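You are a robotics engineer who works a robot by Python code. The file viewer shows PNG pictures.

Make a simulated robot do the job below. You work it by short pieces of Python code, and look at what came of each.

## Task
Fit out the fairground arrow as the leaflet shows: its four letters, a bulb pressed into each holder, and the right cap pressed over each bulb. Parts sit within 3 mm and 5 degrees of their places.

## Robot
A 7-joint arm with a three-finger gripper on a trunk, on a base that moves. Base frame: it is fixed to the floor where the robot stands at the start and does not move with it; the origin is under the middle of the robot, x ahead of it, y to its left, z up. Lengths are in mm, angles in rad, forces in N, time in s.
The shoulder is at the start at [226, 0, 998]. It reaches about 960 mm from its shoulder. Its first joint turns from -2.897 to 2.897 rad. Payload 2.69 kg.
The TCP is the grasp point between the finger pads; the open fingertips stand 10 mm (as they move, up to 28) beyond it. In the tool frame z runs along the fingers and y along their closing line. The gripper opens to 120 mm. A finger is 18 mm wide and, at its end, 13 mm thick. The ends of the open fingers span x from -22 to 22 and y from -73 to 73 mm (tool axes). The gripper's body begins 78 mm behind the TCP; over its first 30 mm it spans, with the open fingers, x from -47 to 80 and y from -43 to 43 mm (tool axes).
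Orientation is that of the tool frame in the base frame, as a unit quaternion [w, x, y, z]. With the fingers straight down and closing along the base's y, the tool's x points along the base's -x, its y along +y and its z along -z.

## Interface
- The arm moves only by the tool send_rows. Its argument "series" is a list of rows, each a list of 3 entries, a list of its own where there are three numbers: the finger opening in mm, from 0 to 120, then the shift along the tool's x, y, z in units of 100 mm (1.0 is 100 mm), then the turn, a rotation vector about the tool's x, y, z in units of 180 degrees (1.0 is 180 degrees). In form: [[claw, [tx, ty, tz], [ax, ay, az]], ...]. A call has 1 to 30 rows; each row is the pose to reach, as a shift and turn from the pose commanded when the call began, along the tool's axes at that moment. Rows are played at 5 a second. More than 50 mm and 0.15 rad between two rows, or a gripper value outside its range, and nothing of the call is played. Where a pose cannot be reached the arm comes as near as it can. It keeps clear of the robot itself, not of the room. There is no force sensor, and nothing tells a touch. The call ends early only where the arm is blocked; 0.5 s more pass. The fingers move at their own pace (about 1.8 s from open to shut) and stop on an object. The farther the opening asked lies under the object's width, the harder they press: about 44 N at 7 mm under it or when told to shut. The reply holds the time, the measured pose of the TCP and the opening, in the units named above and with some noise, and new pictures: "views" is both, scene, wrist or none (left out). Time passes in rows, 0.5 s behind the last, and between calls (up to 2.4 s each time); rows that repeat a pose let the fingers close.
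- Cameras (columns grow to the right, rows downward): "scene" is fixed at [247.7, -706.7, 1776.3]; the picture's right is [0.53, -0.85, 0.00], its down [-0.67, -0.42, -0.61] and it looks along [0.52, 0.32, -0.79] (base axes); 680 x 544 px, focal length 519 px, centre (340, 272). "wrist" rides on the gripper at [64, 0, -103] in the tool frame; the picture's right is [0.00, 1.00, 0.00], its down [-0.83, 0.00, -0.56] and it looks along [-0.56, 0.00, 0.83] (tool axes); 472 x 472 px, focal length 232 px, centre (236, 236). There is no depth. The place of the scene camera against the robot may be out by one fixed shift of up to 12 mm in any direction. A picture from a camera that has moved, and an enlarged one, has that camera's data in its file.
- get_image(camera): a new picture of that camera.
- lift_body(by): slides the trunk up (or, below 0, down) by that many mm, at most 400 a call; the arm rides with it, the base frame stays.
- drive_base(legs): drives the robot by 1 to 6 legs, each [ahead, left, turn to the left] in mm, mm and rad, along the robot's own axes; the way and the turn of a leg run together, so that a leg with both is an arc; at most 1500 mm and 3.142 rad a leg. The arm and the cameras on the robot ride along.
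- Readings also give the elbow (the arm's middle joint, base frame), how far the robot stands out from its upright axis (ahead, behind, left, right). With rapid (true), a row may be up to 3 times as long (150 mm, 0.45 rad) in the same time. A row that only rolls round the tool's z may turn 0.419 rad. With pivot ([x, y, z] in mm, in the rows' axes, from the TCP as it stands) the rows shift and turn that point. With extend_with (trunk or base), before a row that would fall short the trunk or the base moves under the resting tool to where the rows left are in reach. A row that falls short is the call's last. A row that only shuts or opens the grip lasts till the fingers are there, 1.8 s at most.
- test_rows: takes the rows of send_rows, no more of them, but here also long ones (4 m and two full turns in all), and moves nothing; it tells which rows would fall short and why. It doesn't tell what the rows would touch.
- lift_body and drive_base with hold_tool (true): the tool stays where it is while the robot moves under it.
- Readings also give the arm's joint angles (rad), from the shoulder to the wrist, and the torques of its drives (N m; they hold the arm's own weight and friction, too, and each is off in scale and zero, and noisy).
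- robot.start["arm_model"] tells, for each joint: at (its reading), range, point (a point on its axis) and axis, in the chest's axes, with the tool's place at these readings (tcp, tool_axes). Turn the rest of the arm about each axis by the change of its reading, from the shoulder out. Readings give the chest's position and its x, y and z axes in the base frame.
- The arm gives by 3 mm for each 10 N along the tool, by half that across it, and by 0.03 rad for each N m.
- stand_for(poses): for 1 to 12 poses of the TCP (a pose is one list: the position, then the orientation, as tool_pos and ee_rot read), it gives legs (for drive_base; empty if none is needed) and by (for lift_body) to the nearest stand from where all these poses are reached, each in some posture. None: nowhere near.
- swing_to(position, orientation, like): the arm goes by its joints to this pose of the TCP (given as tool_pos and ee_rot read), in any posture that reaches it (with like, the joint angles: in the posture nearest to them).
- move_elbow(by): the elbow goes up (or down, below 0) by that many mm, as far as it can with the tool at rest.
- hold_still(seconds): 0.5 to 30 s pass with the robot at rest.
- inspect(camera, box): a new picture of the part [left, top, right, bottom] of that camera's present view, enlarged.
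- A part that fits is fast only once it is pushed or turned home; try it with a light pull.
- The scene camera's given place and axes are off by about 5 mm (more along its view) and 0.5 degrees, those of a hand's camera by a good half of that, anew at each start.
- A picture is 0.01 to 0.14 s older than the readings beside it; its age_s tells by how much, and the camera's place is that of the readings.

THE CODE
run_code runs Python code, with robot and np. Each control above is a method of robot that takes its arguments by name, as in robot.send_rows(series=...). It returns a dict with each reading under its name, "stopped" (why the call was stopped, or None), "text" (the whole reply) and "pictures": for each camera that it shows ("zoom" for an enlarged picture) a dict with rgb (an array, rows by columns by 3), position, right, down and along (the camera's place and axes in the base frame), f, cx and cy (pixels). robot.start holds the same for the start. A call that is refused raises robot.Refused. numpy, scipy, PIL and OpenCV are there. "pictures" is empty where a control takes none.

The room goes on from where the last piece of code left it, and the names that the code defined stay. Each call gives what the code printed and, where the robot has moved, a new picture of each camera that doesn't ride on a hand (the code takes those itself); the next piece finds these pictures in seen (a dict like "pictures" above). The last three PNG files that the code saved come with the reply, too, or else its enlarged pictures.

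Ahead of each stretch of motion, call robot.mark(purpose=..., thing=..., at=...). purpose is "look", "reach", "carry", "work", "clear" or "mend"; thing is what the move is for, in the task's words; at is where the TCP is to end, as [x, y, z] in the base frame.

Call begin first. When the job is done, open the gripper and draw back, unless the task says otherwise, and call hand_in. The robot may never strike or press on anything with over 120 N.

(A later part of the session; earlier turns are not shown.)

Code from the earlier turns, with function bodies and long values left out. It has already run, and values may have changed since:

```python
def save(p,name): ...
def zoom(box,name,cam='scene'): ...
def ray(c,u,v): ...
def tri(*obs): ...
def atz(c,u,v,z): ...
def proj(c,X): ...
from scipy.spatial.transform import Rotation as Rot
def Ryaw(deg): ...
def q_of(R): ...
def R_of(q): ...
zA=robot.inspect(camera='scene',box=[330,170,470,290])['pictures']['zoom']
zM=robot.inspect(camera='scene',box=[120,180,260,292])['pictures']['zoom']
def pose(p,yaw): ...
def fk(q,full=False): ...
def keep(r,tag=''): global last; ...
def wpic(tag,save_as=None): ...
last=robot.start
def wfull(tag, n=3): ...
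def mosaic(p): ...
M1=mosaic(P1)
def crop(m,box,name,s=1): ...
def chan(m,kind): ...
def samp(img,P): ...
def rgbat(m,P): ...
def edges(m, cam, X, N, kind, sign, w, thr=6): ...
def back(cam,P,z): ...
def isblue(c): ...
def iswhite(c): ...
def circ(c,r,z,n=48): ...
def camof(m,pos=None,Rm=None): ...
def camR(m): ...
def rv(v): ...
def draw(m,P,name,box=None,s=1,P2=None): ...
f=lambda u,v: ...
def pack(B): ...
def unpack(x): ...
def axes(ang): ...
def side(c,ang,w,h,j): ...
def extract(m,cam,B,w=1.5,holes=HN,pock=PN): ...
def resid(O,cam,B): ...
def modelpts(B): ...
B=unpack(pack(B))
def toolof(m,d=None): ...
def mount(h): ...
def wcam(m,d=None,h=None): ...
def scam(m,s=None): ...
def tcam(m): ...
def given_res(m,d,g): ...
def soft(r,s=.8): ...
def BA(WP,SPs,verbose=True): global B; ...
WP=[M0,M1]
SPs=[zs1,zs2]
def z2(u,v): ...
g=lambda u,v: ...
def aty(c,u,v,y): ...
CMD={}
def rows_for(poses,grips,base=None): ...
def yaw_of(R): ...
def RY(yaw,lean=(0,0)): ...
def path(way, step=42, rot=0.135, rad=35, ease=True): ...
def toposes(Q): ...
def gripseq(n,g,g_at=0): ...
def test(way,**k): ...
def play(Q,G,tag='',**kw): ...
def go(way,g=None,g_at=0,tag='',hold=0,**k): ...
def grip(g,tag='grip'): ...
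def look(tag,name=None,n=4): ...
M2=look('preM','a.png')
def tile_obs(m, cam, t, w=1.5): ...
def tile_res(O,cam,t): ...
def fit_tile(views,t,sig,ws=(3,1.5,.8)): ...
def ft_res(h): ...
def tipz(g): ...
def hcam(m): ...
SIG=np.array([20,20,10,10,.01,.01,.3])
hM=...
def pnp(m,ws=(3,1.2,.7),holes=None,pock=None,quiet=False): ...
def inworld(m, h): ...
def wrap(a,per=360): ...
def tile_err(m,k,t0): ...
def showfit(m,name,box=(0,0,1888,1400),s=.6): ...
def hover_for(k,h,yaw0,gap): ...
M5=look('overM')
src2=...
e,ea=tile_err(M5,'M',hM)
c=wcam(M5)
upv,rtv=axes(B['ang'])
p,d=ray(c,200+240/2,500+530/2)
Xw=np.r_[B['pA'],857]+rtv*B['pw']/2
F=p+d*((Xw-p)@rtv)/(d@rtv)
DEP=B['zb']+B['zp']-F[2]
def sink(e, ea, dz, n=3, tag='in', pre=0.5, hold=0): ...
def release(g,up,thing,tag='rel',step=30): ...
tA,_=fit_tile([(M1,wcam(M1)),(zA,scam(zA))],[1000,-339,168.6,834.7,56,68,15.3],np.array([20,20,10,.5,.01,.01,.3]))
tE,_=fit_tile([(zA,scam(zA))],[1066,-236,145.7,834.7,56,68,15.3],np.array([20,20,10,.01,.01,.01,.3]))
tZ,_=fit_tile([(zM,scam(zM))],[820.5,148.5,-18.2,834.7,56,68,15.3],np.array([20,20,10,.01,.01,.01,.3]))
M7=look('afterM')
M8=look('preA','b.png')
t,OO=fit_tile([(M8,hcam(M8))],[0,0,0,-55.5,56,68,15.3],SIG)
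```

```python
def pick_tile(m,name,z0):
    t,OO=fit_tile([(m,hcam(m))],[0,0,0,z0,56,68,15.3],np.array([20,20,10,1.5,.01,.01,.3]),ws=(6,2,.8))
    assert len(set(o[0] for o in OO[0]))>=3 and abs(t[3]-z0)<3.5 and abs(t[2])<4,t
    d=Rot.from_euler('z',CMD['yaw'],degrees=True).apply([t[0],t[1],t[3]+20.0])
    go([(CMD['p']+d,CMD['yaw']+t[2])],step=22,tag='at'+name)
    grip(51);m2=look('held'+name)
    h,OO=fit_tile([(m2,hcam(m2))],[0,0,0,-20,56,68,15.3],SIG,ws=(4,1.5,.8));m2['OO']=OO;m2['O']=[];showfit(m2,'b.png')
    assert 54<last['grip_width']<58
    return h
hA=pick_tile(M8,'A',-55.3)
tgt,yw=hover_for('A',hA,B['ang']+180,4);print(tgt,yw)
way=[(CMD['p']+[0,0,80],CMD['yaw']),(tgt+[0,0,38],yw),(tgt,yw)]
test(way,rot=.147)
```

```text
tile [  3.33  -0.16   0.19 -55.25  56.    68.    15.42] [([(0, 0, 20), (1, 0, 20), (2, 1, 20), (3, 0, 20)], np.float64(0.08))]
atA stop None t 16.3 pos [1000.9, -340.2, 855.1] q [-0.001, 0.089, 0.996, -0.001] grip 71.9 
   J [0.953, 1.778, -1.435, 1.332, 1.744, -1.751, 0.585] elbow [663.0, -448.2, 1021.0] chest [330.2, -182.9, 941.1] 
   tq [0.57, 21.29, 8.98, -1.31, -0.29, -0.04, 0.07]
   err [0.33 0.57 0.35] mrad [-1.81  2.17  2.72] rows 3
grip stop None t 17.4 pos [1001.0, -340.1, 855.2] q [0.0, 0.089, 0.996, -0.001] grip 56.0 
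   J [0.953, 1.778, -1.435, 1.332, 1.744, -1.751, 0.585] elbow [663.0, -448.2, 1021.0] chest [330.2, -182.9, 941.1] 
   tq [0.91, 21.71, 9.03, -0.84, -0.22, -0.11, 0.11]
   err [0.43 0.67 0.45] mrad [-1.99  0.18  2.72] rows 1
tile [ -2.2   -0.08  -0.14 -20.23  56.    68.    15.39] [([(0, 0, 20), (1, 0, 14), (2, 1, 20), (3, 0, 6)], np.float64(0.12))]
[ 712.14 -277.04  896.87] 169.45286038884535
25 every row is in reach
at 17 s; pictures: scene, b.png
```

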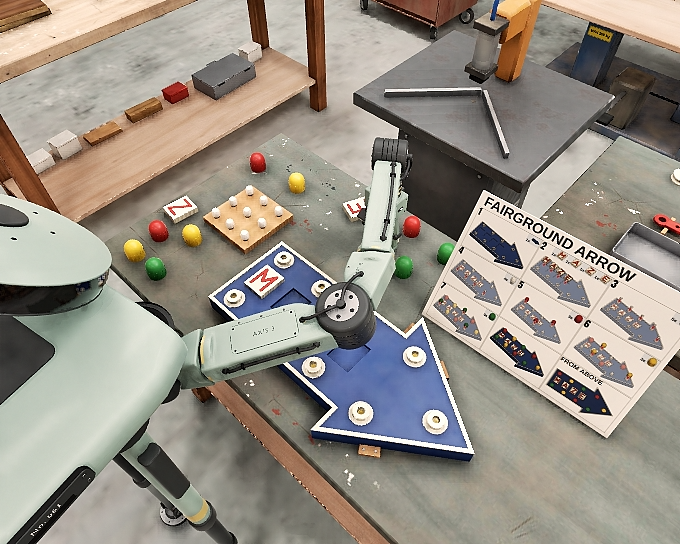

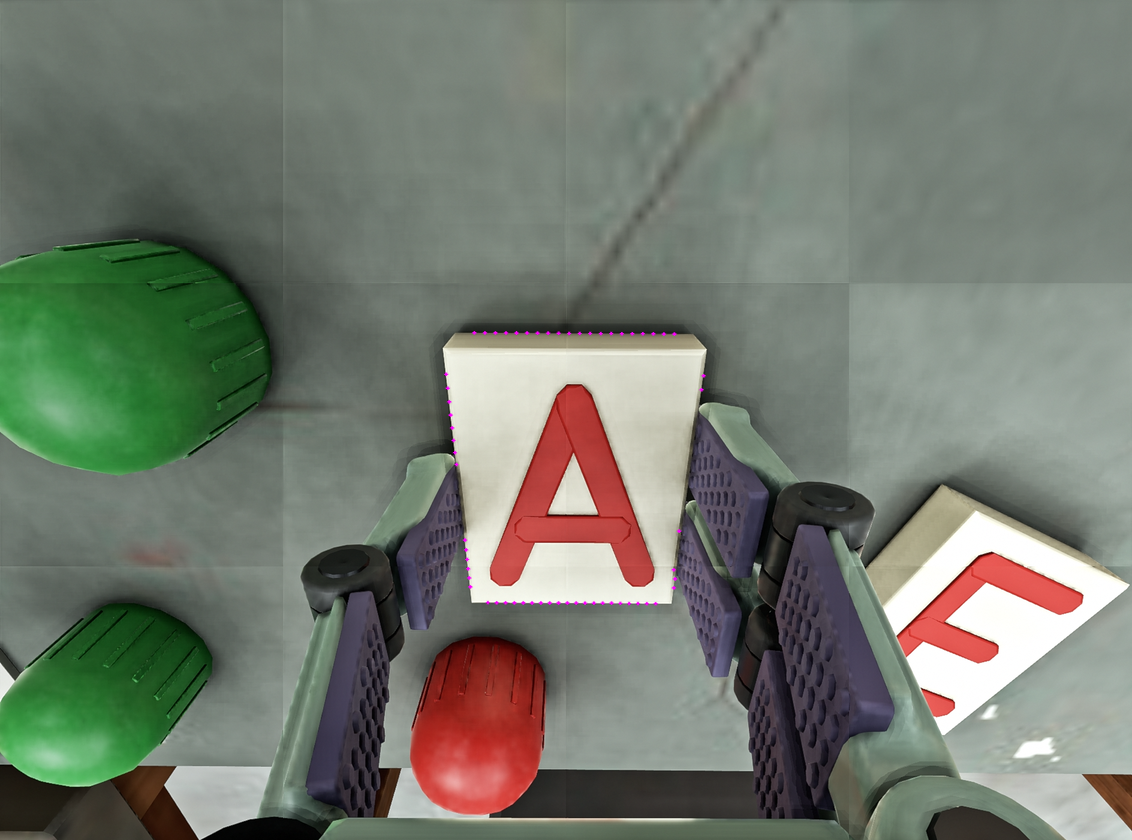

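```python
robot.mark(purpose='carry',thing='letter A',at=(tgt-[0,0,10]).tolist())
go(way,rot=.145,tag='overA')
POCK=list('ZE')
M9=look('overA');pnp(M9,ws=(4,2,.8));WP.append(M9);BA(WP,SPs);e,ea=tile_err(M9,'A',hA);showfit(M9,'a.png')
```

```text
overA stop None t 23.0 pos [711.0, -278.0, 895.9] q [-0.001, 0.996, -0.093, 0.0] grip 56.0 
   J [1.569, 1.815, -1.052, 2.325, 2.112, -1.754, -2.082] elbow [458.7, -527.2, 1047.2] chest [331.3, -182.2, 942.9] 
   tq [0.41, 12.77, 7.18, -3.91, -0.32, -0.1, 0.16]
   err [-1.14 -0.96 -0.97] mrad [ 1.99 -0.18 -2.12] rows 25
pnp overA 264 mad 0.28 d [ 0.71  0.18  0.49  2.1  -1.18 -1.94] sd [0.03 0.03 0.03] 
    true-cmd [-0.43 -0.78 -0.48] mrad [ 4.09 -1.37 -4.07] ['B1', 'B2', 'B3', 'E', 'T1', 'T2', 'Z']
{'T1': [804.29, -193.98], 'T2': [782.1, -311.69], 'T3': [759.9, -429.45], 'T4': [742.77, -558.31], 'TP': [643.91, -651.5], 'B1': [661.03, -166.94], 'B2': [638.83, -284.7], 'B3': [616.63, -402.45], 'B4': [585.73, -528.71], 'pM': [729.82, -195.14], 'pA': [714.21, -277.49], 'pZ': [698.65, -359.97], 'pE': [683.25, -442.45], 'zb': 859.3, 'ht': 10.96, 'rh': 6.97, 'rf': 22.87, 'tf': 0.28, 'ang': -10.66, 'pw': 57.23, 'ph': 69.16, 'zp': -2.26}
H [-0.24 -1.72 -0.32  1.58 -2.49 -2.2 ] +- [0.27 0.18 0.93 0.6  0.65 1.61]
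G [ 0.17 -0.75 -1.65  0.16 -0.53 -5.18]
S [-5.88  2.19 -5.35  7.73 -7.84  7.01] sd zb 1.04 sd xy [0.39 0.37]
start 603 mad px 0.26 [ 0.05 -0.08  0.01 -0.39 -0.08  1.22]
after drive 674 mad px 0.13 [-0.89 -1.1  -1.19 -0.6   0.01  1.34]
preM 68 mad px 0.29 [ 0.46 -0.66 -0.3   0.81 -1.    0.76]
overM 231 mad px 0.21 [ 0.77  1.2   0.62  1.25 -0.13 -0.66]
afterM 255 mad px 0.15 [-0.62  0.6   0.73  0.12  0.05 -1.2 ]
overA 264 mad px 0.21 [ 0.55  0.06  0.22  1.48 -0.61 -1.18]
scene 626 0.14
scene 353 0.13
tile [ -2.37  -0.05  -0.14 -20.13  56.    68.    15.44] [([(0, 0, 20), (1, 0, 13), (2, 1, 20), (3, 0, 5)], np.float64(0.13))]
pnp overA 264 mad 0.21 d [ 0.55  0.06  0.22  1.49 -0.6  -1.18] sd [0.03 0.02 0.03] 
    true-cmd [-0.59 -0.9  -0.75] mrad [ 3.48 -0.78 -3.3 ] ['B1', 'B2', 'B3', 'E', 'T1', 'T2', 'Z']
to pocket mouth [ 0.3   0.72 -3.51] deg 0.22
at 23 s; pictures: scene, a.png
```

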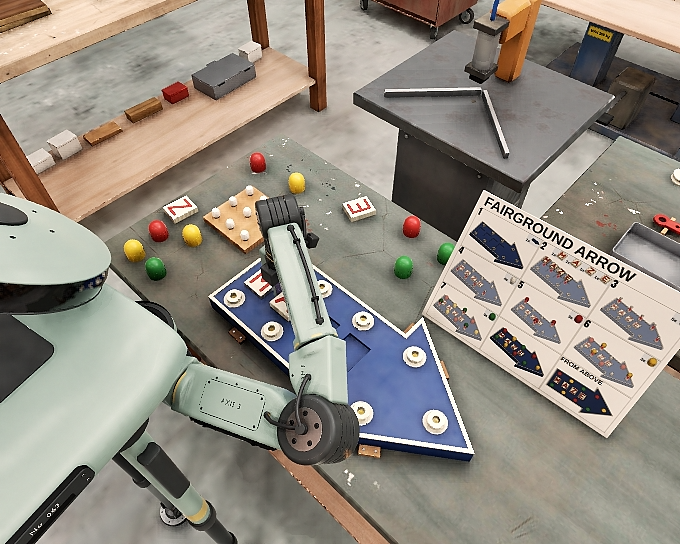

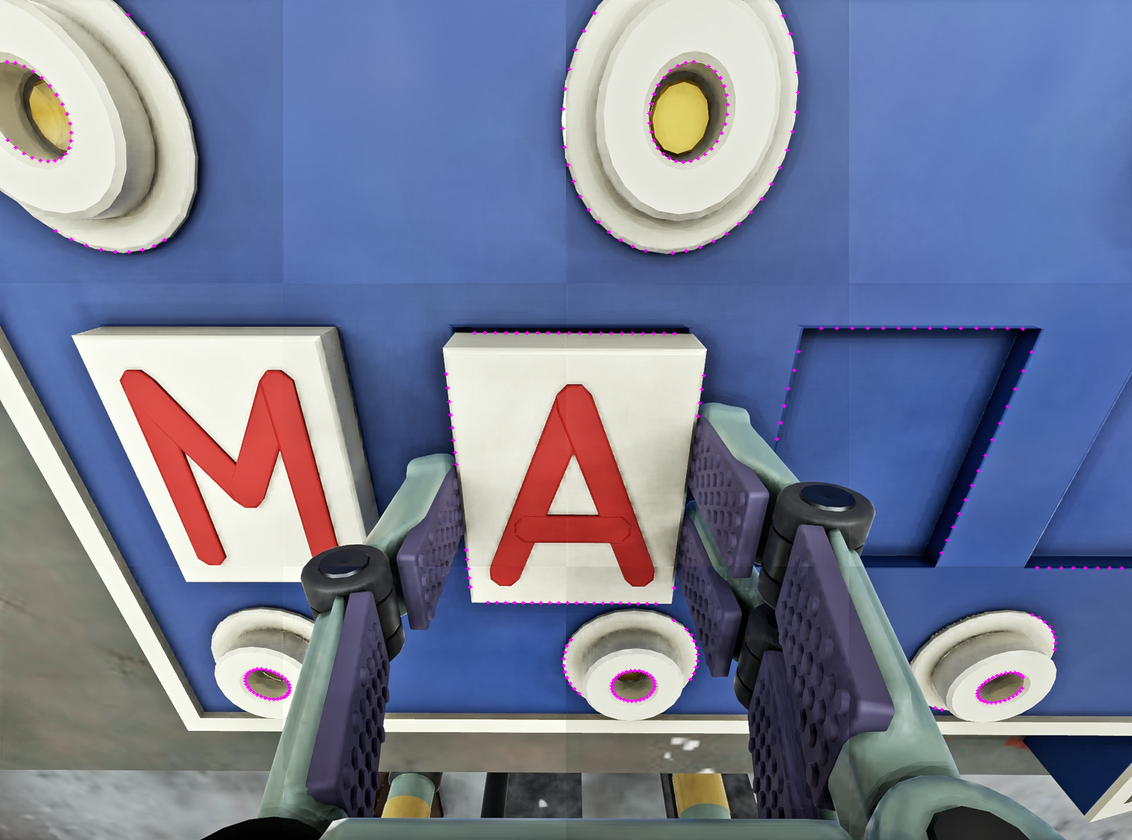

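```python
hA=M9['t']
def force(r,ref):
    # rough force on the tool (base frame) from the change of the drive torques
    q=np.array(r['joint angles']);p,R,pp,aa=fk(q,True);J=np.cross(aa,p-pp)/1000
    return np.linalg.lstsq(J,-(np.array(r['joint torques'])-np.array(ref['joint torques'])),rcond=None)[0]
ref=last
sink(e,ea,5+3.5)
print('F',force(last,ref))
M10=look('inA');p,R=pnp(M10);print('top',inworld(M10,[hA[0],hA[1],hA[3]]),B['pA'],B['zb']);
tt,OO=fit_tile([(M10,wcam(M10))],[*B['pM'],B['ang'],867.4,56,68,9.5],np.array([20,20,10,10,.01,.01,2]),ws=(1,.6));M10['OO']=OO;showfit(M10,'a.png')
```

```text
in stop None t 24.0 pos [710.9, -277.4, 887.0] q [-0.001, 0.996, -0.09, 0.0] grip 56.0 
   J [1.569, 1.812, -1.077, 2.337, 2.094, -1.737, -2.089] elbow [461.1, -526.4, 1043.7] chest [331.0, -182.1, 943.2] 
   tq [0.25, 11.01, 4.8, -2.14, -0.2, -0.14, 0.1]
   err [-1.54 -1.08  2.14] mrad [ 1.99 -0.18  0.04] rows 4
F [ 0.09 -0.84  9.8 ]
pnp inA 252 mad 0.22 d [1.41 0.27 0.46 0.87 0.91 1.02] sd [0.03 0.02 0.04] 
    true-cmd [-0.13 -0.81  2.6 ] mrad [2.86 0.73 1.06] ['B1', 'B2', 'B3', 'E', 'T1', 'T2', 'Z']
top [ 714.63 -277.44  867.32] [ 714.21 -277.49] 859.295760034304
tile [ 730.23 -194.77  -10.69  867.32   56.     68.     10.48] [([(0, 1, 20), (1, 1, 6), (1, 0, 15), (2, 0, 14), (3, 0, 20)], np.float64(0.12))]
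at 24 s; pictures: scene, a.png
```

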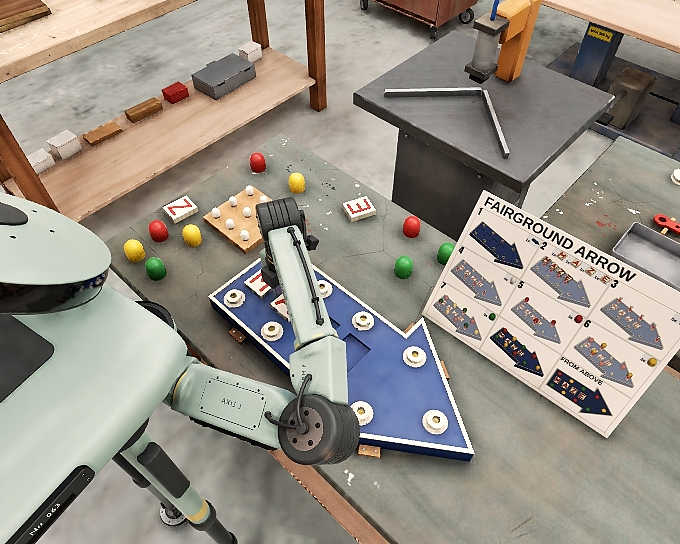

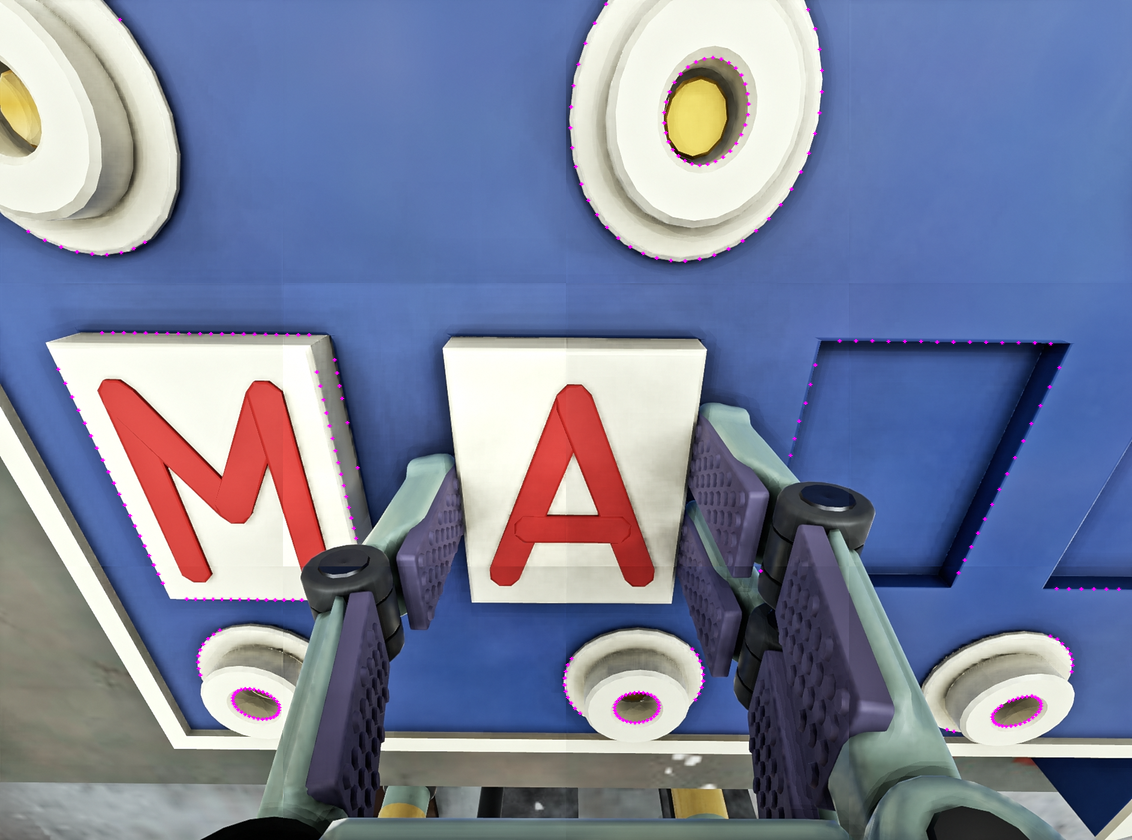

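```python
release(70,48,'letter A')
robot.mark(purpose='reach',thing='letter Z',at=[tZ[0],tZ[1],855])
way=[([tZ[0]-8,tZ[1]-35,935],tZ[2]+180),([tZ[0],tZ[1],890],tZ[2]+180)]
r=test(way)
if 'every row' in r['text']:
    go(way,tag='preZ');M11=look('preZ','a.png')
```

```text
rel stop None t 25.9 pos [710.7, -275.4, 932.3] q [0.0, 0.996, -0.089, 0.0] grip 70.0 
   J [1.559, 1.864, -0.977, 2.258, 2.187, -1.801, -2.098] elbow [464.8, -520.8, 1065.9] chest [330.6, -181.0, 941.9] 
   tq [0.85, 12.1, 6.75, -4.07, -0.3, -0.06, 0.16]
   err [-1.74  0.92 -0.56] mrad [0.   0.   2.03] rows 3
13 every row is in reach
preZ stop None t 29.0 pos [818.7, 148.7, 887.5] q [0.001, 0.988, -0.153, 0.001] grip 70.0 
   J [0.173, 1.951, -1.45, 1.646, 1.958, -1.658, -1.323] elbow [764.9, -205.8, 1080.2] chest [329.6, -182.4, 942.7] 
   tq [1.23, 18.0, 9.71, -2.65, -0.28, -0.13, 0.12]
   err [-0.08  1.06 -2.5 ] mrad [-2.28 -1.67  2.29] rows 13
at 29 s; pictures: scene, a.png
```

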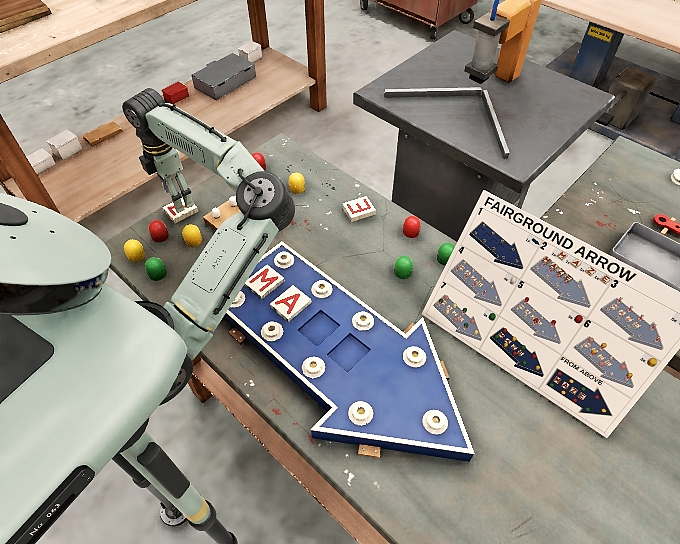

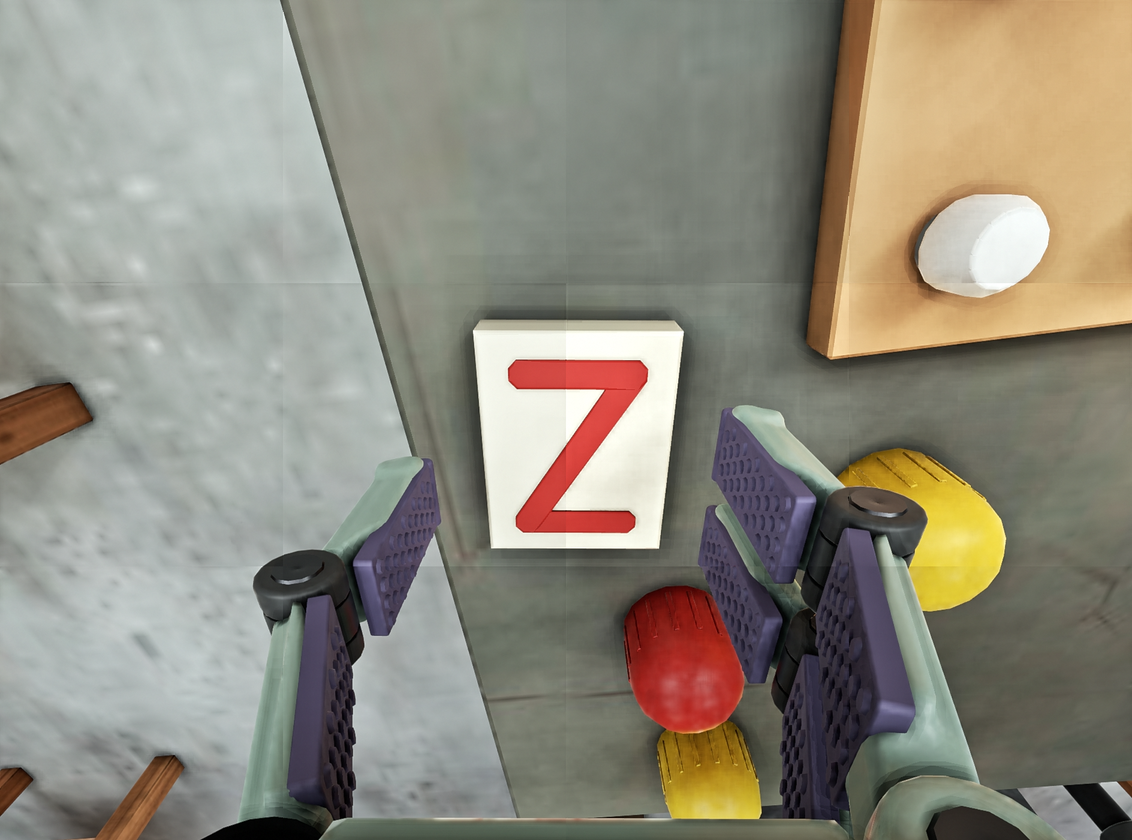

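```python
c=hcam(M11)
print([atz(c,u/.6,v/.6,-54.5)[:2] for u,v in[(508,374),(648,374),(516,522),(635,522)]])
hZ=pick_tile(M11,'Z',-55)
tgt,yw=hover_for('Z',hZ,B['ang']+180,4.5);print(tgt,yw)
way=[(CMD['p']+[0,0,82],CMD['yaw']),(tgt+[0,0,38],yw),(tgt,yw)]
robot.mark(purpose='carry',thing='letter Z',at=(tgt-[0,0,10]).tolist())
go(way,tag='overZ')
POCK=list('E')
M12=look('overZ');pnp(M12,ws=(4,2,.8));WP.append(M12);e,ea=tile_err(M12,'Z',hZ);showfit(M12,'a.png')
```

```text
[array([-21.95, -18.09]), array([-22.05,  20.76]), array([ 25.02, -18.14]), array([24.9 , 20.49])]
tile [  0.71   1.33  -0.11 -53.86  56.    68.    15.33] [([(0, 0, 20), (1, 0, 20), (2, 1, 20), (3, 0, 20)], np.float64(0.09))]
atZ stop None t 30.1 pos [816.5, 146.1, 854.6] q [0.0, 0.988, -0.153, 0.002] grip 70.0 
   J [0.192, 1.913, -1.485, 1.703, 1.918, -1.607, -1.302] elbow [768.1, -213.0, 1064.4] chest [329.5, -182.4, 942.2] 
   tq [0.45, 17.15, 9.27, -2.62, -0.35, -0.08, 0.16]
   err [-1.19 -0.48 -1.54] mrad [-0.62 -3.95  4.28] rows 3
grip stop None t 31.2 pos [816.5, 146.2, 854.6] q [0.0, 0.988, -0.153, 0.002] grip 55.8 
   J [0.19, 1.913, -1.485, 1.703, 1.918, -1.607, -1.302] elbow [768.1, -213.0, 1064.4] chest [330.3, -182.9, 943.5] 
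   tq [0.81, 17.73, 9.34, -2.46, -0.28, -0.18, 0.1]
   err [-1.19 -0.38 -1.54] mrad [-0.62 -3.95  4.28] rows 1
tile [ -0.12  -0.05   0.05 -20.87  56.    68.    15.32] [([(0, 0, 20), (1, 0, 13), (2, 1, 20), (3, 0, 5)], np.float64(0.07))]
[ 698.52 -360.    897.72] 169.29017984302234
overZ stop None t 35.0 pos [697.2, -360.0, 897.5] q [0.0, 0.996, -0.094, 0.0] grip 55.8 
   J [1.799, 1.843, -1.096, 2.255, 2.089, -1.744, -2.386] elbow [385.1, -522.6, 1055.1] chest [330.7, -181.8, 940.7] 
   tq [0.39, 12.39, 7.31, -4.22, -0.37, -0.07, 0.12]
   err [-1.32 -0.   -0.22] mrad [ 0.    0.   -1.28] rows 17
pnp overZ 192 mad 0.3 d [ 0.67  0.46 -0.81  0.9   0.23 -0.63] sd [0.03 0.03 0.04] 
    true-cmd [-0.64  0.46 -1.03] mrad [ 0.9   0.23 -1.9 ] ['B1', 'B2', 'B3', 'E', 'T2', 'T3']
tile [ -0.19  -0.05   0.05 -20.78  56.    68.    15.42] [([(0, 0, 20), (1, 0, 12), (2, 1, 20), (3, 0, 7)], np.float64(0.13))]
pnp overZ 190 mad 0.29 d [ 0.67  0.45 -0.81  0.95  0.22 -0.65] sd [0.03 0.03 0.04] 
    true-cmd [-0.64  0.45 -1.03] mrad [ 0.95  0.22 -1.92] ['B1', 'B2', 'B3', 'E', 'T2', 'T3']
to pocket mouth [ 0.58 -0.48 -3.47] deg 0.12
at 35 s; pictures: scene, b.png, a.png
```

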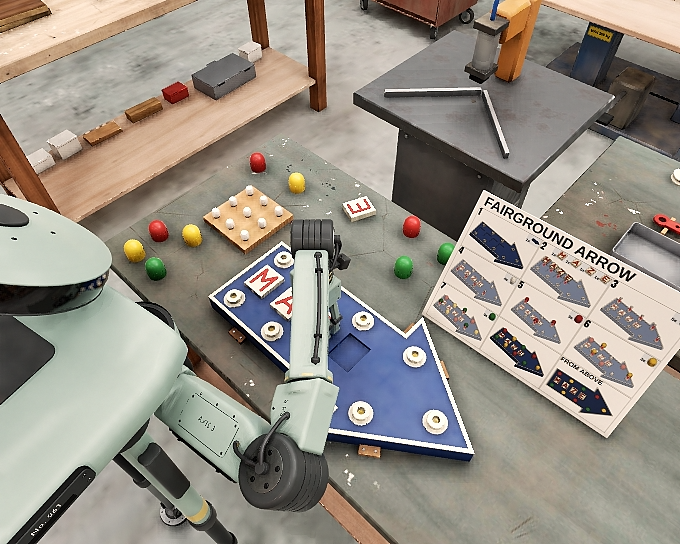

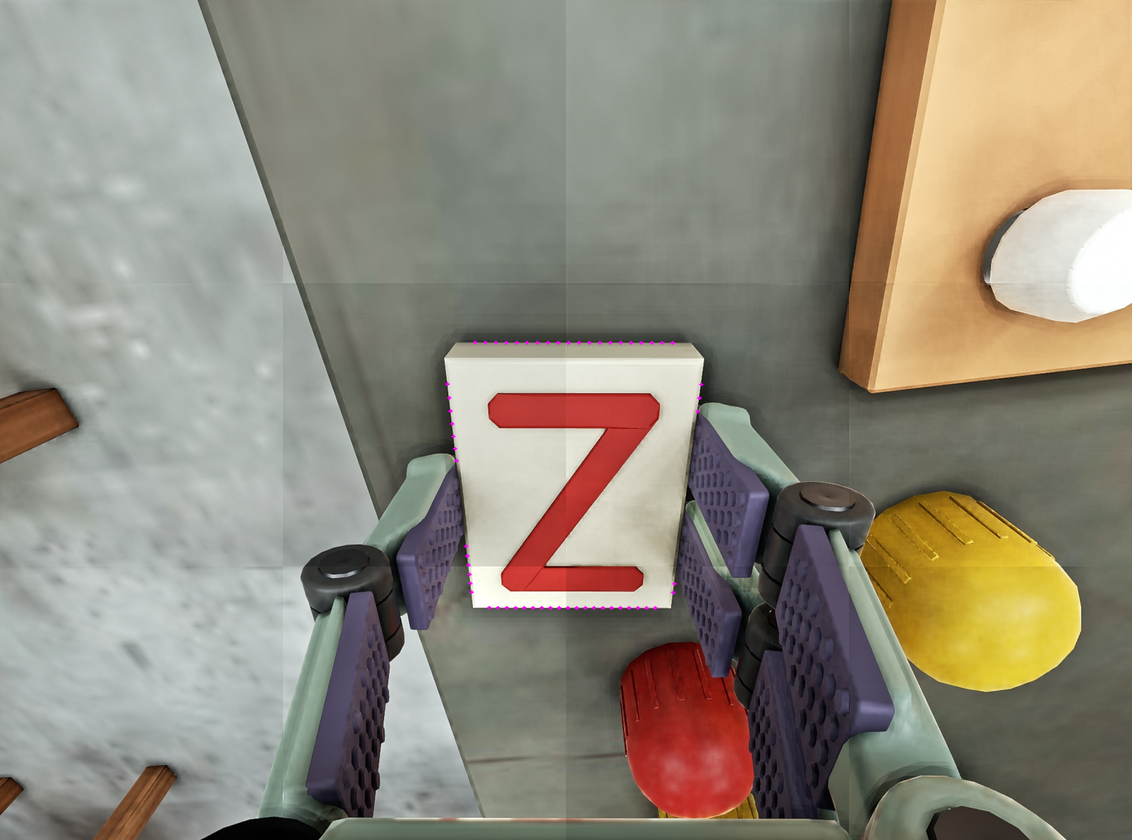

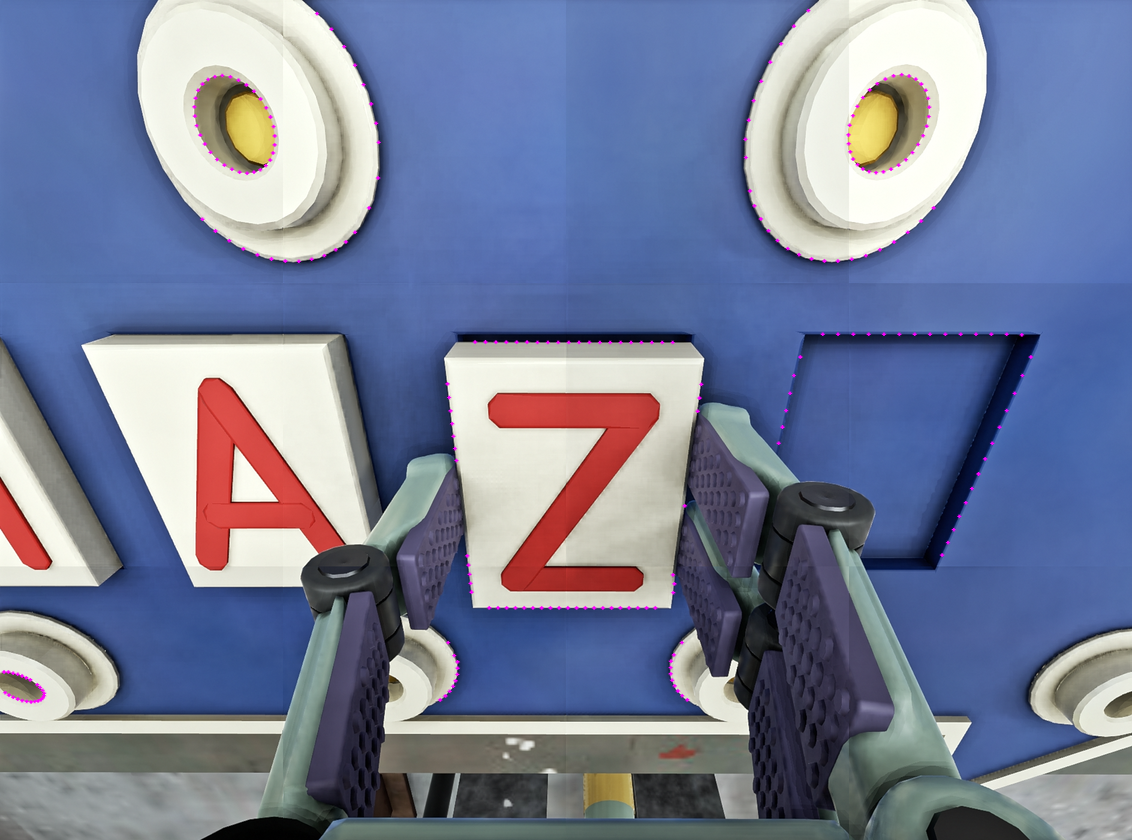

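```python
hZ=M12['t'];ref=last
sink(e,ea,5+2.5);print('F',force(last,ref))
m=look('inZ','b.png');p,R=pnp(m);top=inworld(m,[hZ[0],hZ[1],hZ[3]]);print('top',top,B['pZ'])
assert abs(top[2]-867.3)<.6
release(70,48,'letter Z')
robot.mark(purpose='reach',thing='letter E',at=[tE[0],tE[1],855])
way=[([tE[0]-35,tE[1]-10,932],tE[2]),([tE[0],tE[1],890],tE[2])]
r=test(way)
if 'every row' in r['text']:
    go(way,tag='preE');M13=look('preE','a.png')
```

```text
in stop None t 36.2 pos [697.1, -360.6, 887.4] q [-0.002, 0.996, -0.091, -0.001] grip 55.8 
   J [1.799, 1.836, -1.122, 2.264, 2.07, -1.726, -2.395] elbow [382.9, -524.3, 1049.9] chest [329.9, -182.0, 942.5] 
   tq [1.05, 11.91, 6.23, -4.29, -1.34, -0.15, -0.04]
   err [-2.   -0.12  0.64] mrad [4.17 1.62 2.68] rows 4
F [-1.36  3.06  4.12]
pnp inZ 140 mad 0.3 d [ 1.88 -0.01  0.52 -0.18  0.13 -0.64] sd [0.03 0.05 0.06] 
    true-cmd [-0.12 -0.13  1.16] mrad [3.99 1.75 2.03] ['E', 'T2', 'T3']
top [ 699.14 -360.51  867.14] [ 698.65 -359.97]
rel stop None t 37.7 pos [698.8, -360.4, 936.6] q [-0.001, 0.996, -0.091, 0.0] grip 70.0 
   J [1.784, 1.885, -1.026, 2.18, 2.154, -1.799, -2.403] elbow [389.1, -519.8, 1068.9] chest [330.5, -181.9, 942.7] 
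   tq [1.06, 12.64, 7.19, -4.2, -0.26, -0.15, 0.05]
   err [-0.3   0.08  1.84] mrad [ 1.99 -0.18  2.68] rows 3
11 every row is in reach
preE stop None t 40.4 pos [1063.1, -235.8, 891.7] q [0.001, 0.957, -0.291, -0.001] grip 70.0 
   J [0.621, 1.904, -1.587, 1.026, 1.866, -1.73, -2.128] elbow [730.2, -351.5, 1057.6] chest [330.4, -181.9, 942.4] 
   tq [0.88, 24.28, 8.04, -1.8, -0.33, -0.1, 0.12]
   err [-0.55  1.06  1.7 ] mrad [-1.33  2.5   4.12] rows 11
at 40 s; pictures: scene, b.png, a.png
```

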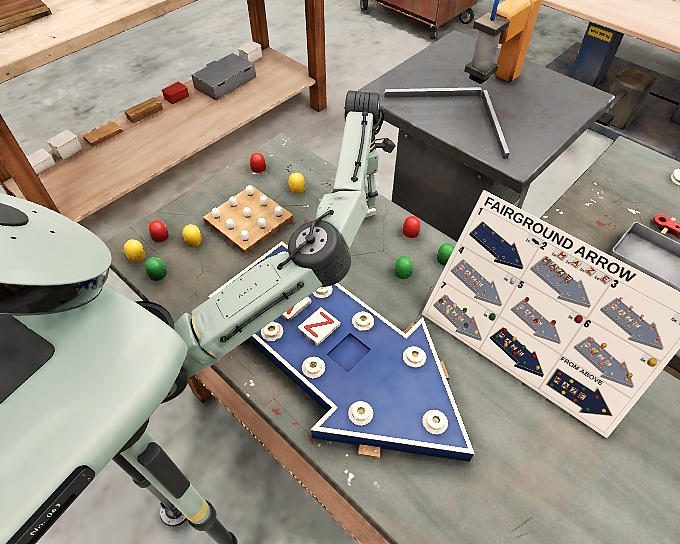

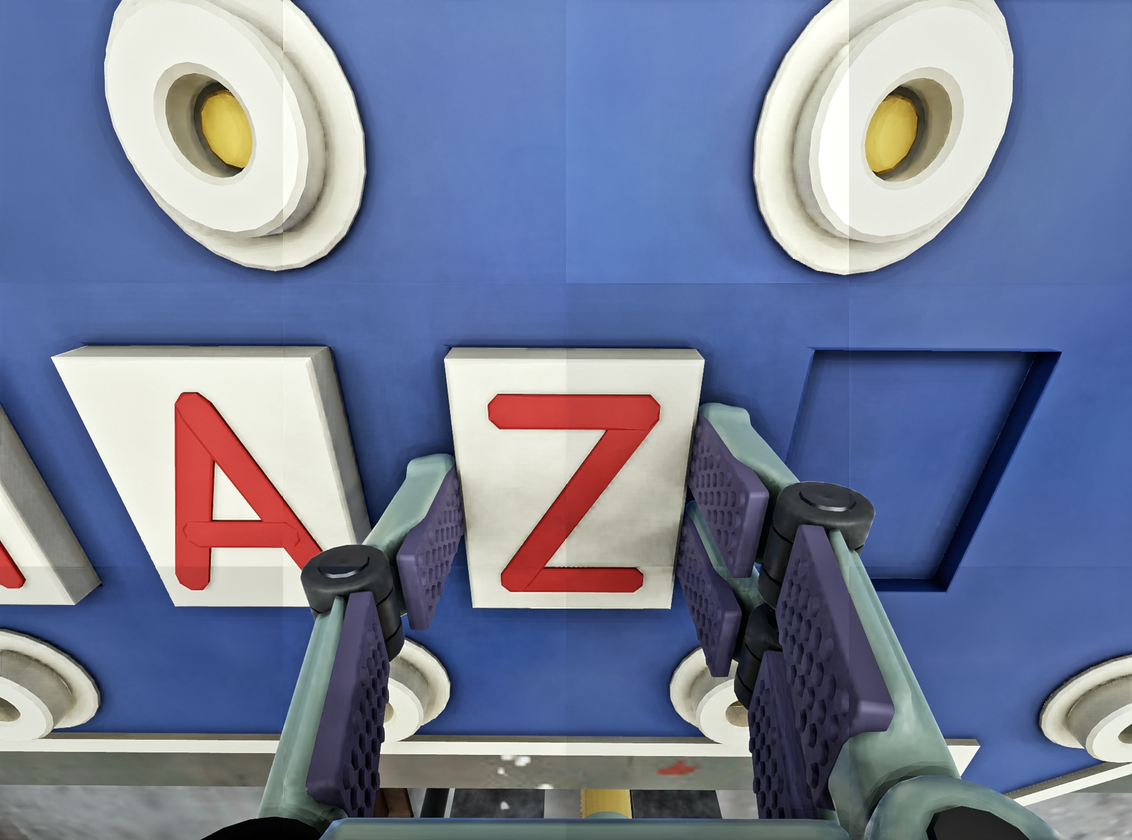

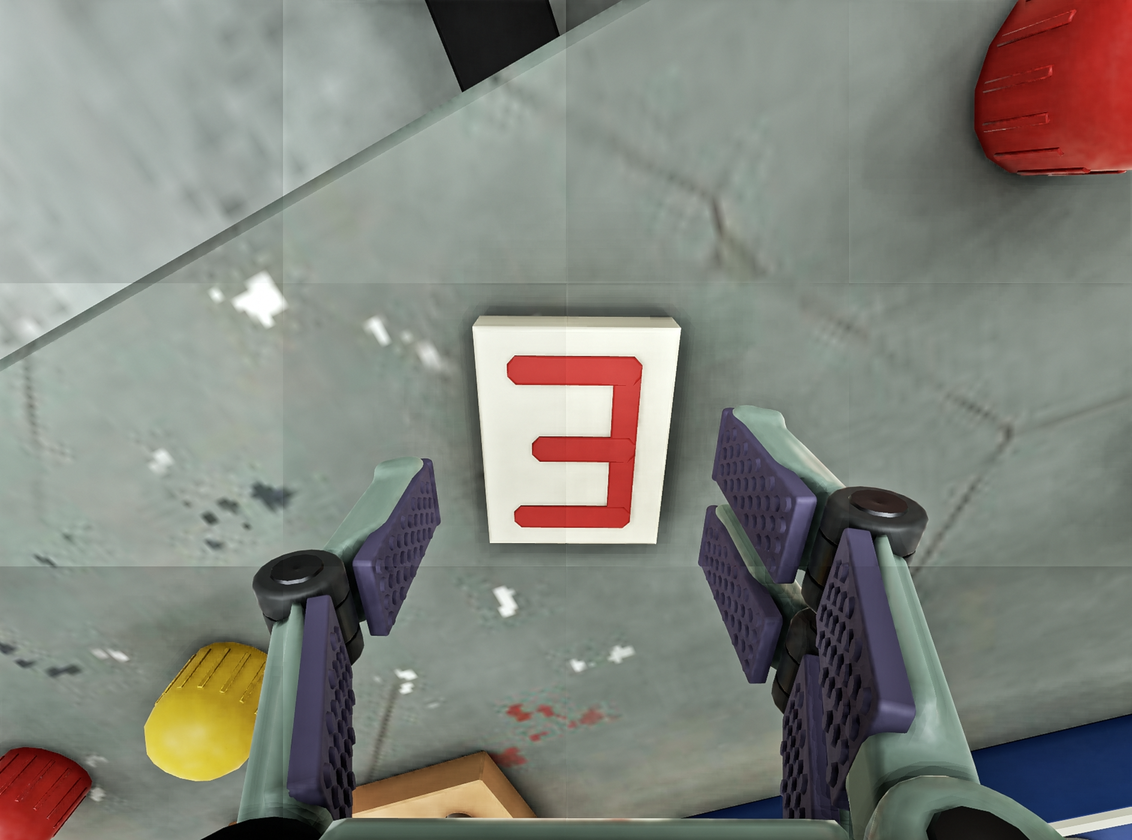

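```python
hE=pick_tile(M13,'E',-55.3)
tgt,yw=hover_for('E',hE,B['ang'],4.5);print(tgt,yw)
way=[(CMD['p']+[-4,0,76],CMD['yaw']),(tgt+[0,0,38],yw),(tgt,yw)]
r=test(way,rot=.145);assert 'every row' in r['text']
robot.mark(purpose='carry',thing='letter E',at=(tgt-[0,0,10]).tolist())
go(way,rot=.145,tag='overE')
POCK=[]
M14=look('overE');pnp(M14,ws=(4,2,.8));WP.append(M14);e,ea=tile_err(M14,'E',hE);showfit(M14,'a.png')
```

```text
tile [  0.12   0.8   -0.29 -56.16  56.    68.    15.23] [([(0, 0, 20), (1, 0, 20), (2, 1, 20), (3, 0, 20)], np.float64(0.1))]
atE stop None t 41.3 pos [1063.1, -236.5, 852.8] q [0.001, 0.956, -0.294, 0.0] grip 70.0 
   J [0.651, 1.862, -1.614, 1.096, 1.85, -1.667, -2.091] elbow [725.9, -366.0, 1045.6] chest [331.2, -181.3, 942.8] 
   tq [1.4, 23.75, 8.54, -1.76, -0.19, -0.13, 0.18]
   err [-0.01  0.95 -1.04] mrad [-1.91  0.59  2.8 ] rows 3
grip stop None t 42.5 pos [1062.8, -236.5, 853.0] q [0.001, 0.956, -0.294, 0.0] grip 56.0 
   J [0.651, 1.862, -1.614, 1.098, 1.85, -1.667, -2.091] elbow [723.0, -363.8, 1046.3] chest [331.2, -181.3, 942.8] 
   tq [1.12, 23.46, 8.06, -1.85, -0.24, -0.14, 0.11]
   err [-0.31  0.95 -0.84] mrad [-1.91  0.59  2.8 ] rows 1
tile [  0.14  -0.06  -0.   -19.26  56.    68.    15.32] [([(0, 0, 20), (1, 0, 13), (2, 1, 20), (3, 0, 7)], np.float64(0.11))]
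[ 683.12 -442.36  896.11] -10.655420877158873
22 every row is in reach
overE stop None t 47.4 pos [682.2, -443.4, 894.9] q [0.0, 0.091, 0.996, 0.0] grip 56.0 
   J [1.963, 1.901, -1.197, 2.136, 2.051, -1.691, 0.447] elbow [333.5, -505.0, 1072.2] chest [331.2, -181.3, 942.5] 
   tq [1.04, 13.54, 8.36, -3.28, -0.21, -0.17, 0.08]
   err [-0.92 -1.04 -1.21] mrad [0.   0.   3.75] rows 22
pnp overE 196 mad 0.18 d [ 1.15  0.74 -0.03 -0.81  1.92  0.62] sd [0.03 0.03 0.05] 
    true-cmd [ 0.23 -0.3  -1.24] mrad [-0.8   1.92  4.37] ['B3', 'B4', 'T2', 'T3', 'T4']
tile [  0.11  -0.06  -0.01 -19.12  56.    68.    15.45] [([(0, 0, 20), (1, 0, 14), (2, 1, 20), (3, 0, 6)], np.float64(0.14))]
pnp overE 192 mad 0.17 d [ 1.15  0.74 -0.03 -0.76  1.9   0.63] sd [0.03 0.03 0.05] 
    true-cmd [ 0.23 -0.3  -1.24] mrad [-0.76  1.9   4.38] ['B3', 'B4', 'T2', 'T3', 'T4']
to pocket mouth [-0.14  0.32 -3.27] deg -0.24
at 47 s; pictures: scene, b.png, a.png
```

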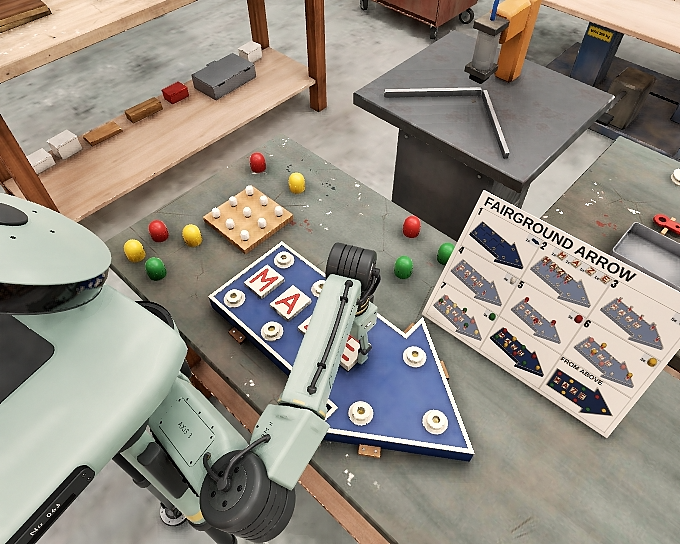

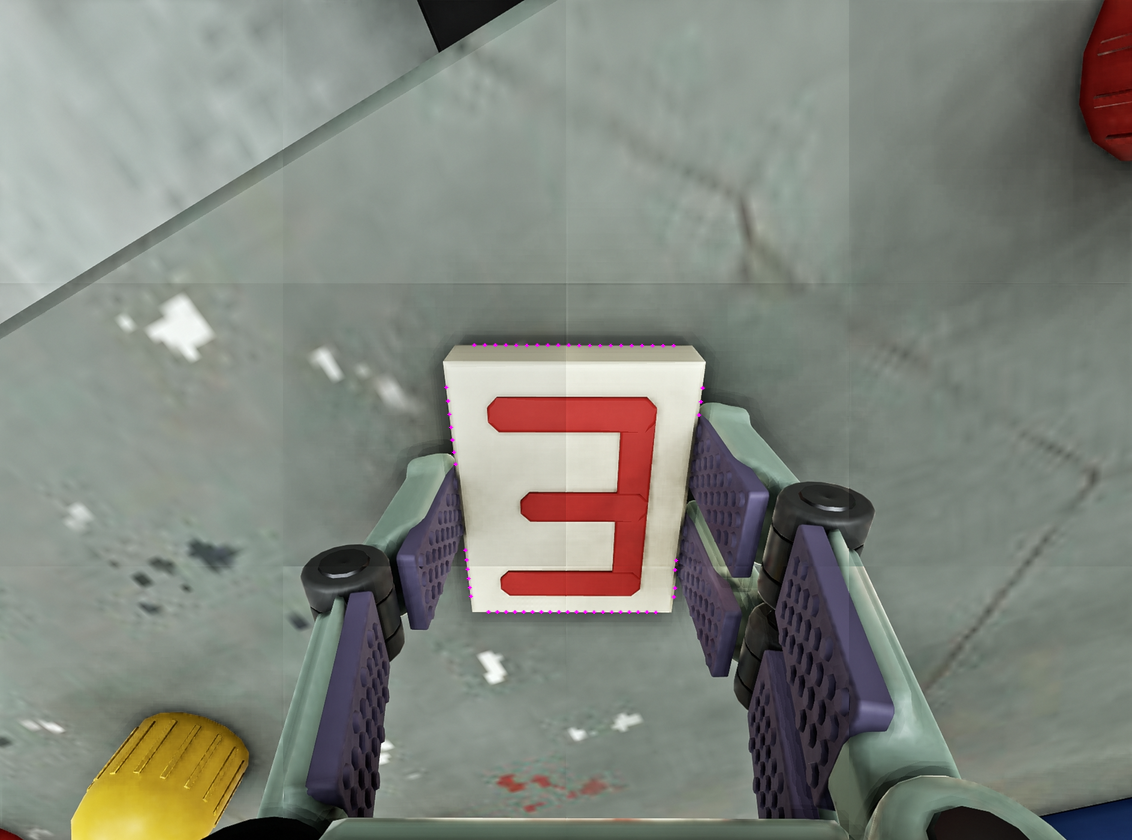

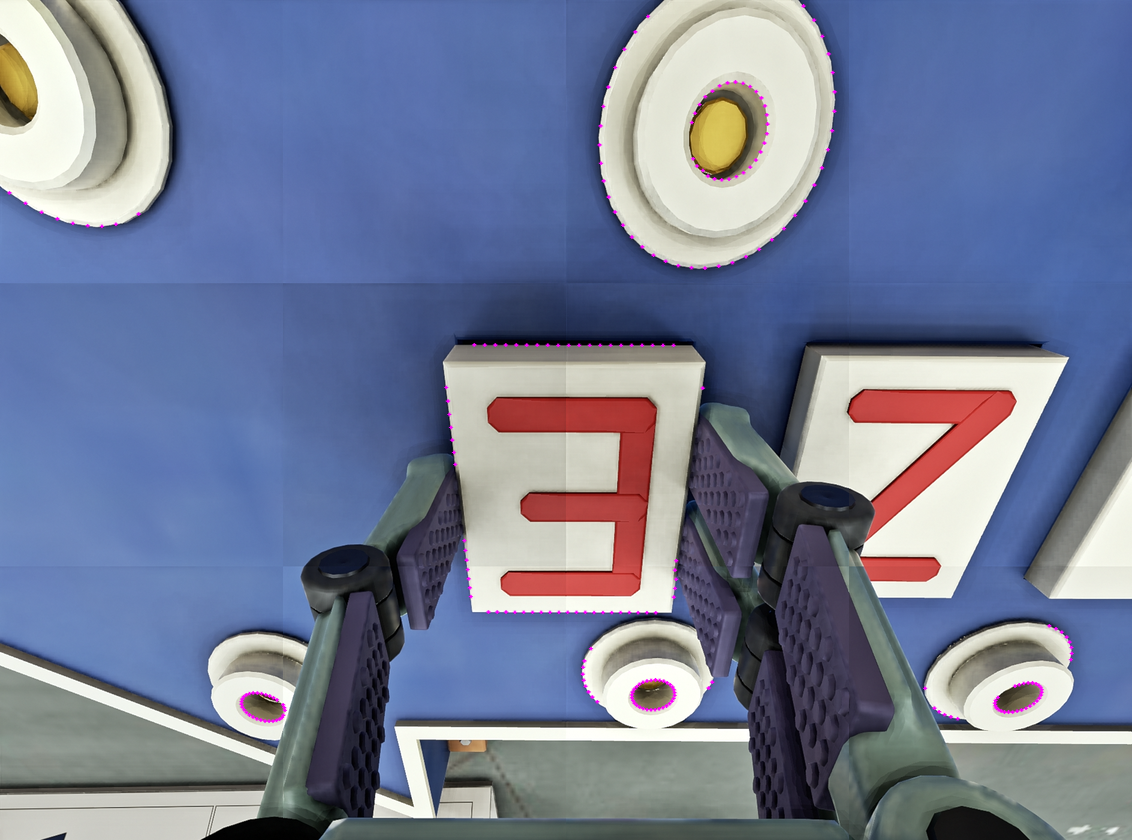

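```python
hE=M14['t'];ref=last
sink(e,ea,5+2.5);print('F',force(last,ref))
m=look('inE');p,R=pnp(m);top=inworld(m,[hE[0],hE[1],hE[3]]);print('top',top,B['pE'])
assert abs(top[2]-867.3)<.6
release(70,48,'letter E')
M15=look('afterE','c.png');pnp(M15);WP.append(M15);BA(WP,SPs)
zT=zoom([195,175,305,263],'a.png')
crop(M2,(820,900,1400,1400),'b.png',2)
```

```text
in stop None t 48.4 pos [682.4, -442.3, 888.9] q [0.0, 0.093, 0.996, 0.001] grip 56.0 
   J [1.965, 1.888, -1.21, 2.149, 2.035, -1.681, 0.456] elbow [331.2, -506.7, 1065.6] chest [330.9, -181.2, 942.7] 
   tq [0.9, 12.06, 5.94, -1.99, -0.4, -0.28, 0.19]
   err [-0.58 -0.25  3.56] mrad [ 1.99 -0.19  4.02] rows 4
F [-0.36  0.01  8.27]
pnp inE 187 mad 0.16 d [ 0.35 -0.35 -1.62 -2.05  0.28 -1.16] sd [0.03 0.03 0.05] 
    true-cmd [-0.23 -0.6   1.94] mrad [-0.06  0.09  2.86] ['B3', 'T2', 'T3', 'T4']
top [ 682.85 -442.73  868.17] [ 683.25 -442.45]
Traceback (most recent call last):
  File "code33", line 4, in <module>
    assert abs(top[2]-867.3)<.6
           ^^^^^^^^^^^^^^^^^^^^
AssertionError
at 48 s; pictures: scene, 424_zoom.png, 425_zoom.png, 426_zoom.png
```

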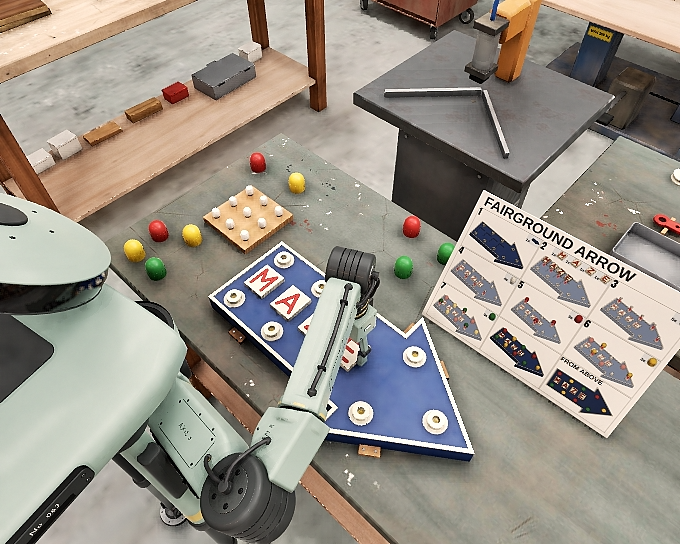

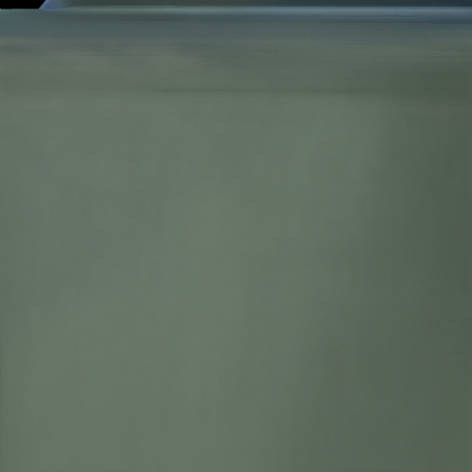

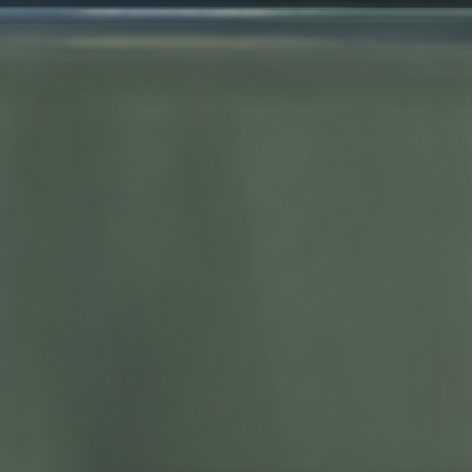

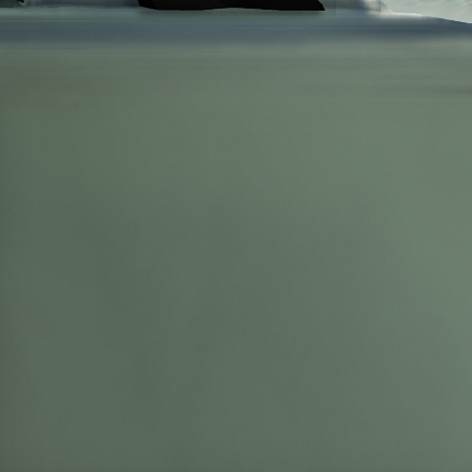

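```python
mE=m
c=wcam(m)
tt,OO=fit_tile([(m,c)],[*B['pZ'],B['ang'],867.3,56,68,10.3],np.array([20,20,10,10,.01,.01,2]),ws=(1,.6))
tt2,OO2=fit_tile([(m,c)],[*B['pE'],B['ang'],868,56,68,10.8],np.array([20,20,10,10,.01,.01,.3]),ws=(1,.6))
m['OO']=[OO[0]+OO2[0]];showfit(m,'a.png');showfit(m,'b.png',(650,500,1350,1100),1.6)
draw(M14,None,'c.png',(650,500,1350,1100),1.6)
```

```text
tile [ 699.82 -359.9   -10.64  866.68   56.     68.     10.28] [([(0, 0, 8), (2, 1, 6), (3, 0, 20)], np.float64(0.08))]
tile [ 682.86 -442.72  -10.72  868.14   56.     68.     10.8 ] [([(0, 0, 20), (1, 0, 14), (2, 1, 9)], np.float64(0.08))]
at 48 s; pictures: a.png, b.png, c.png
```

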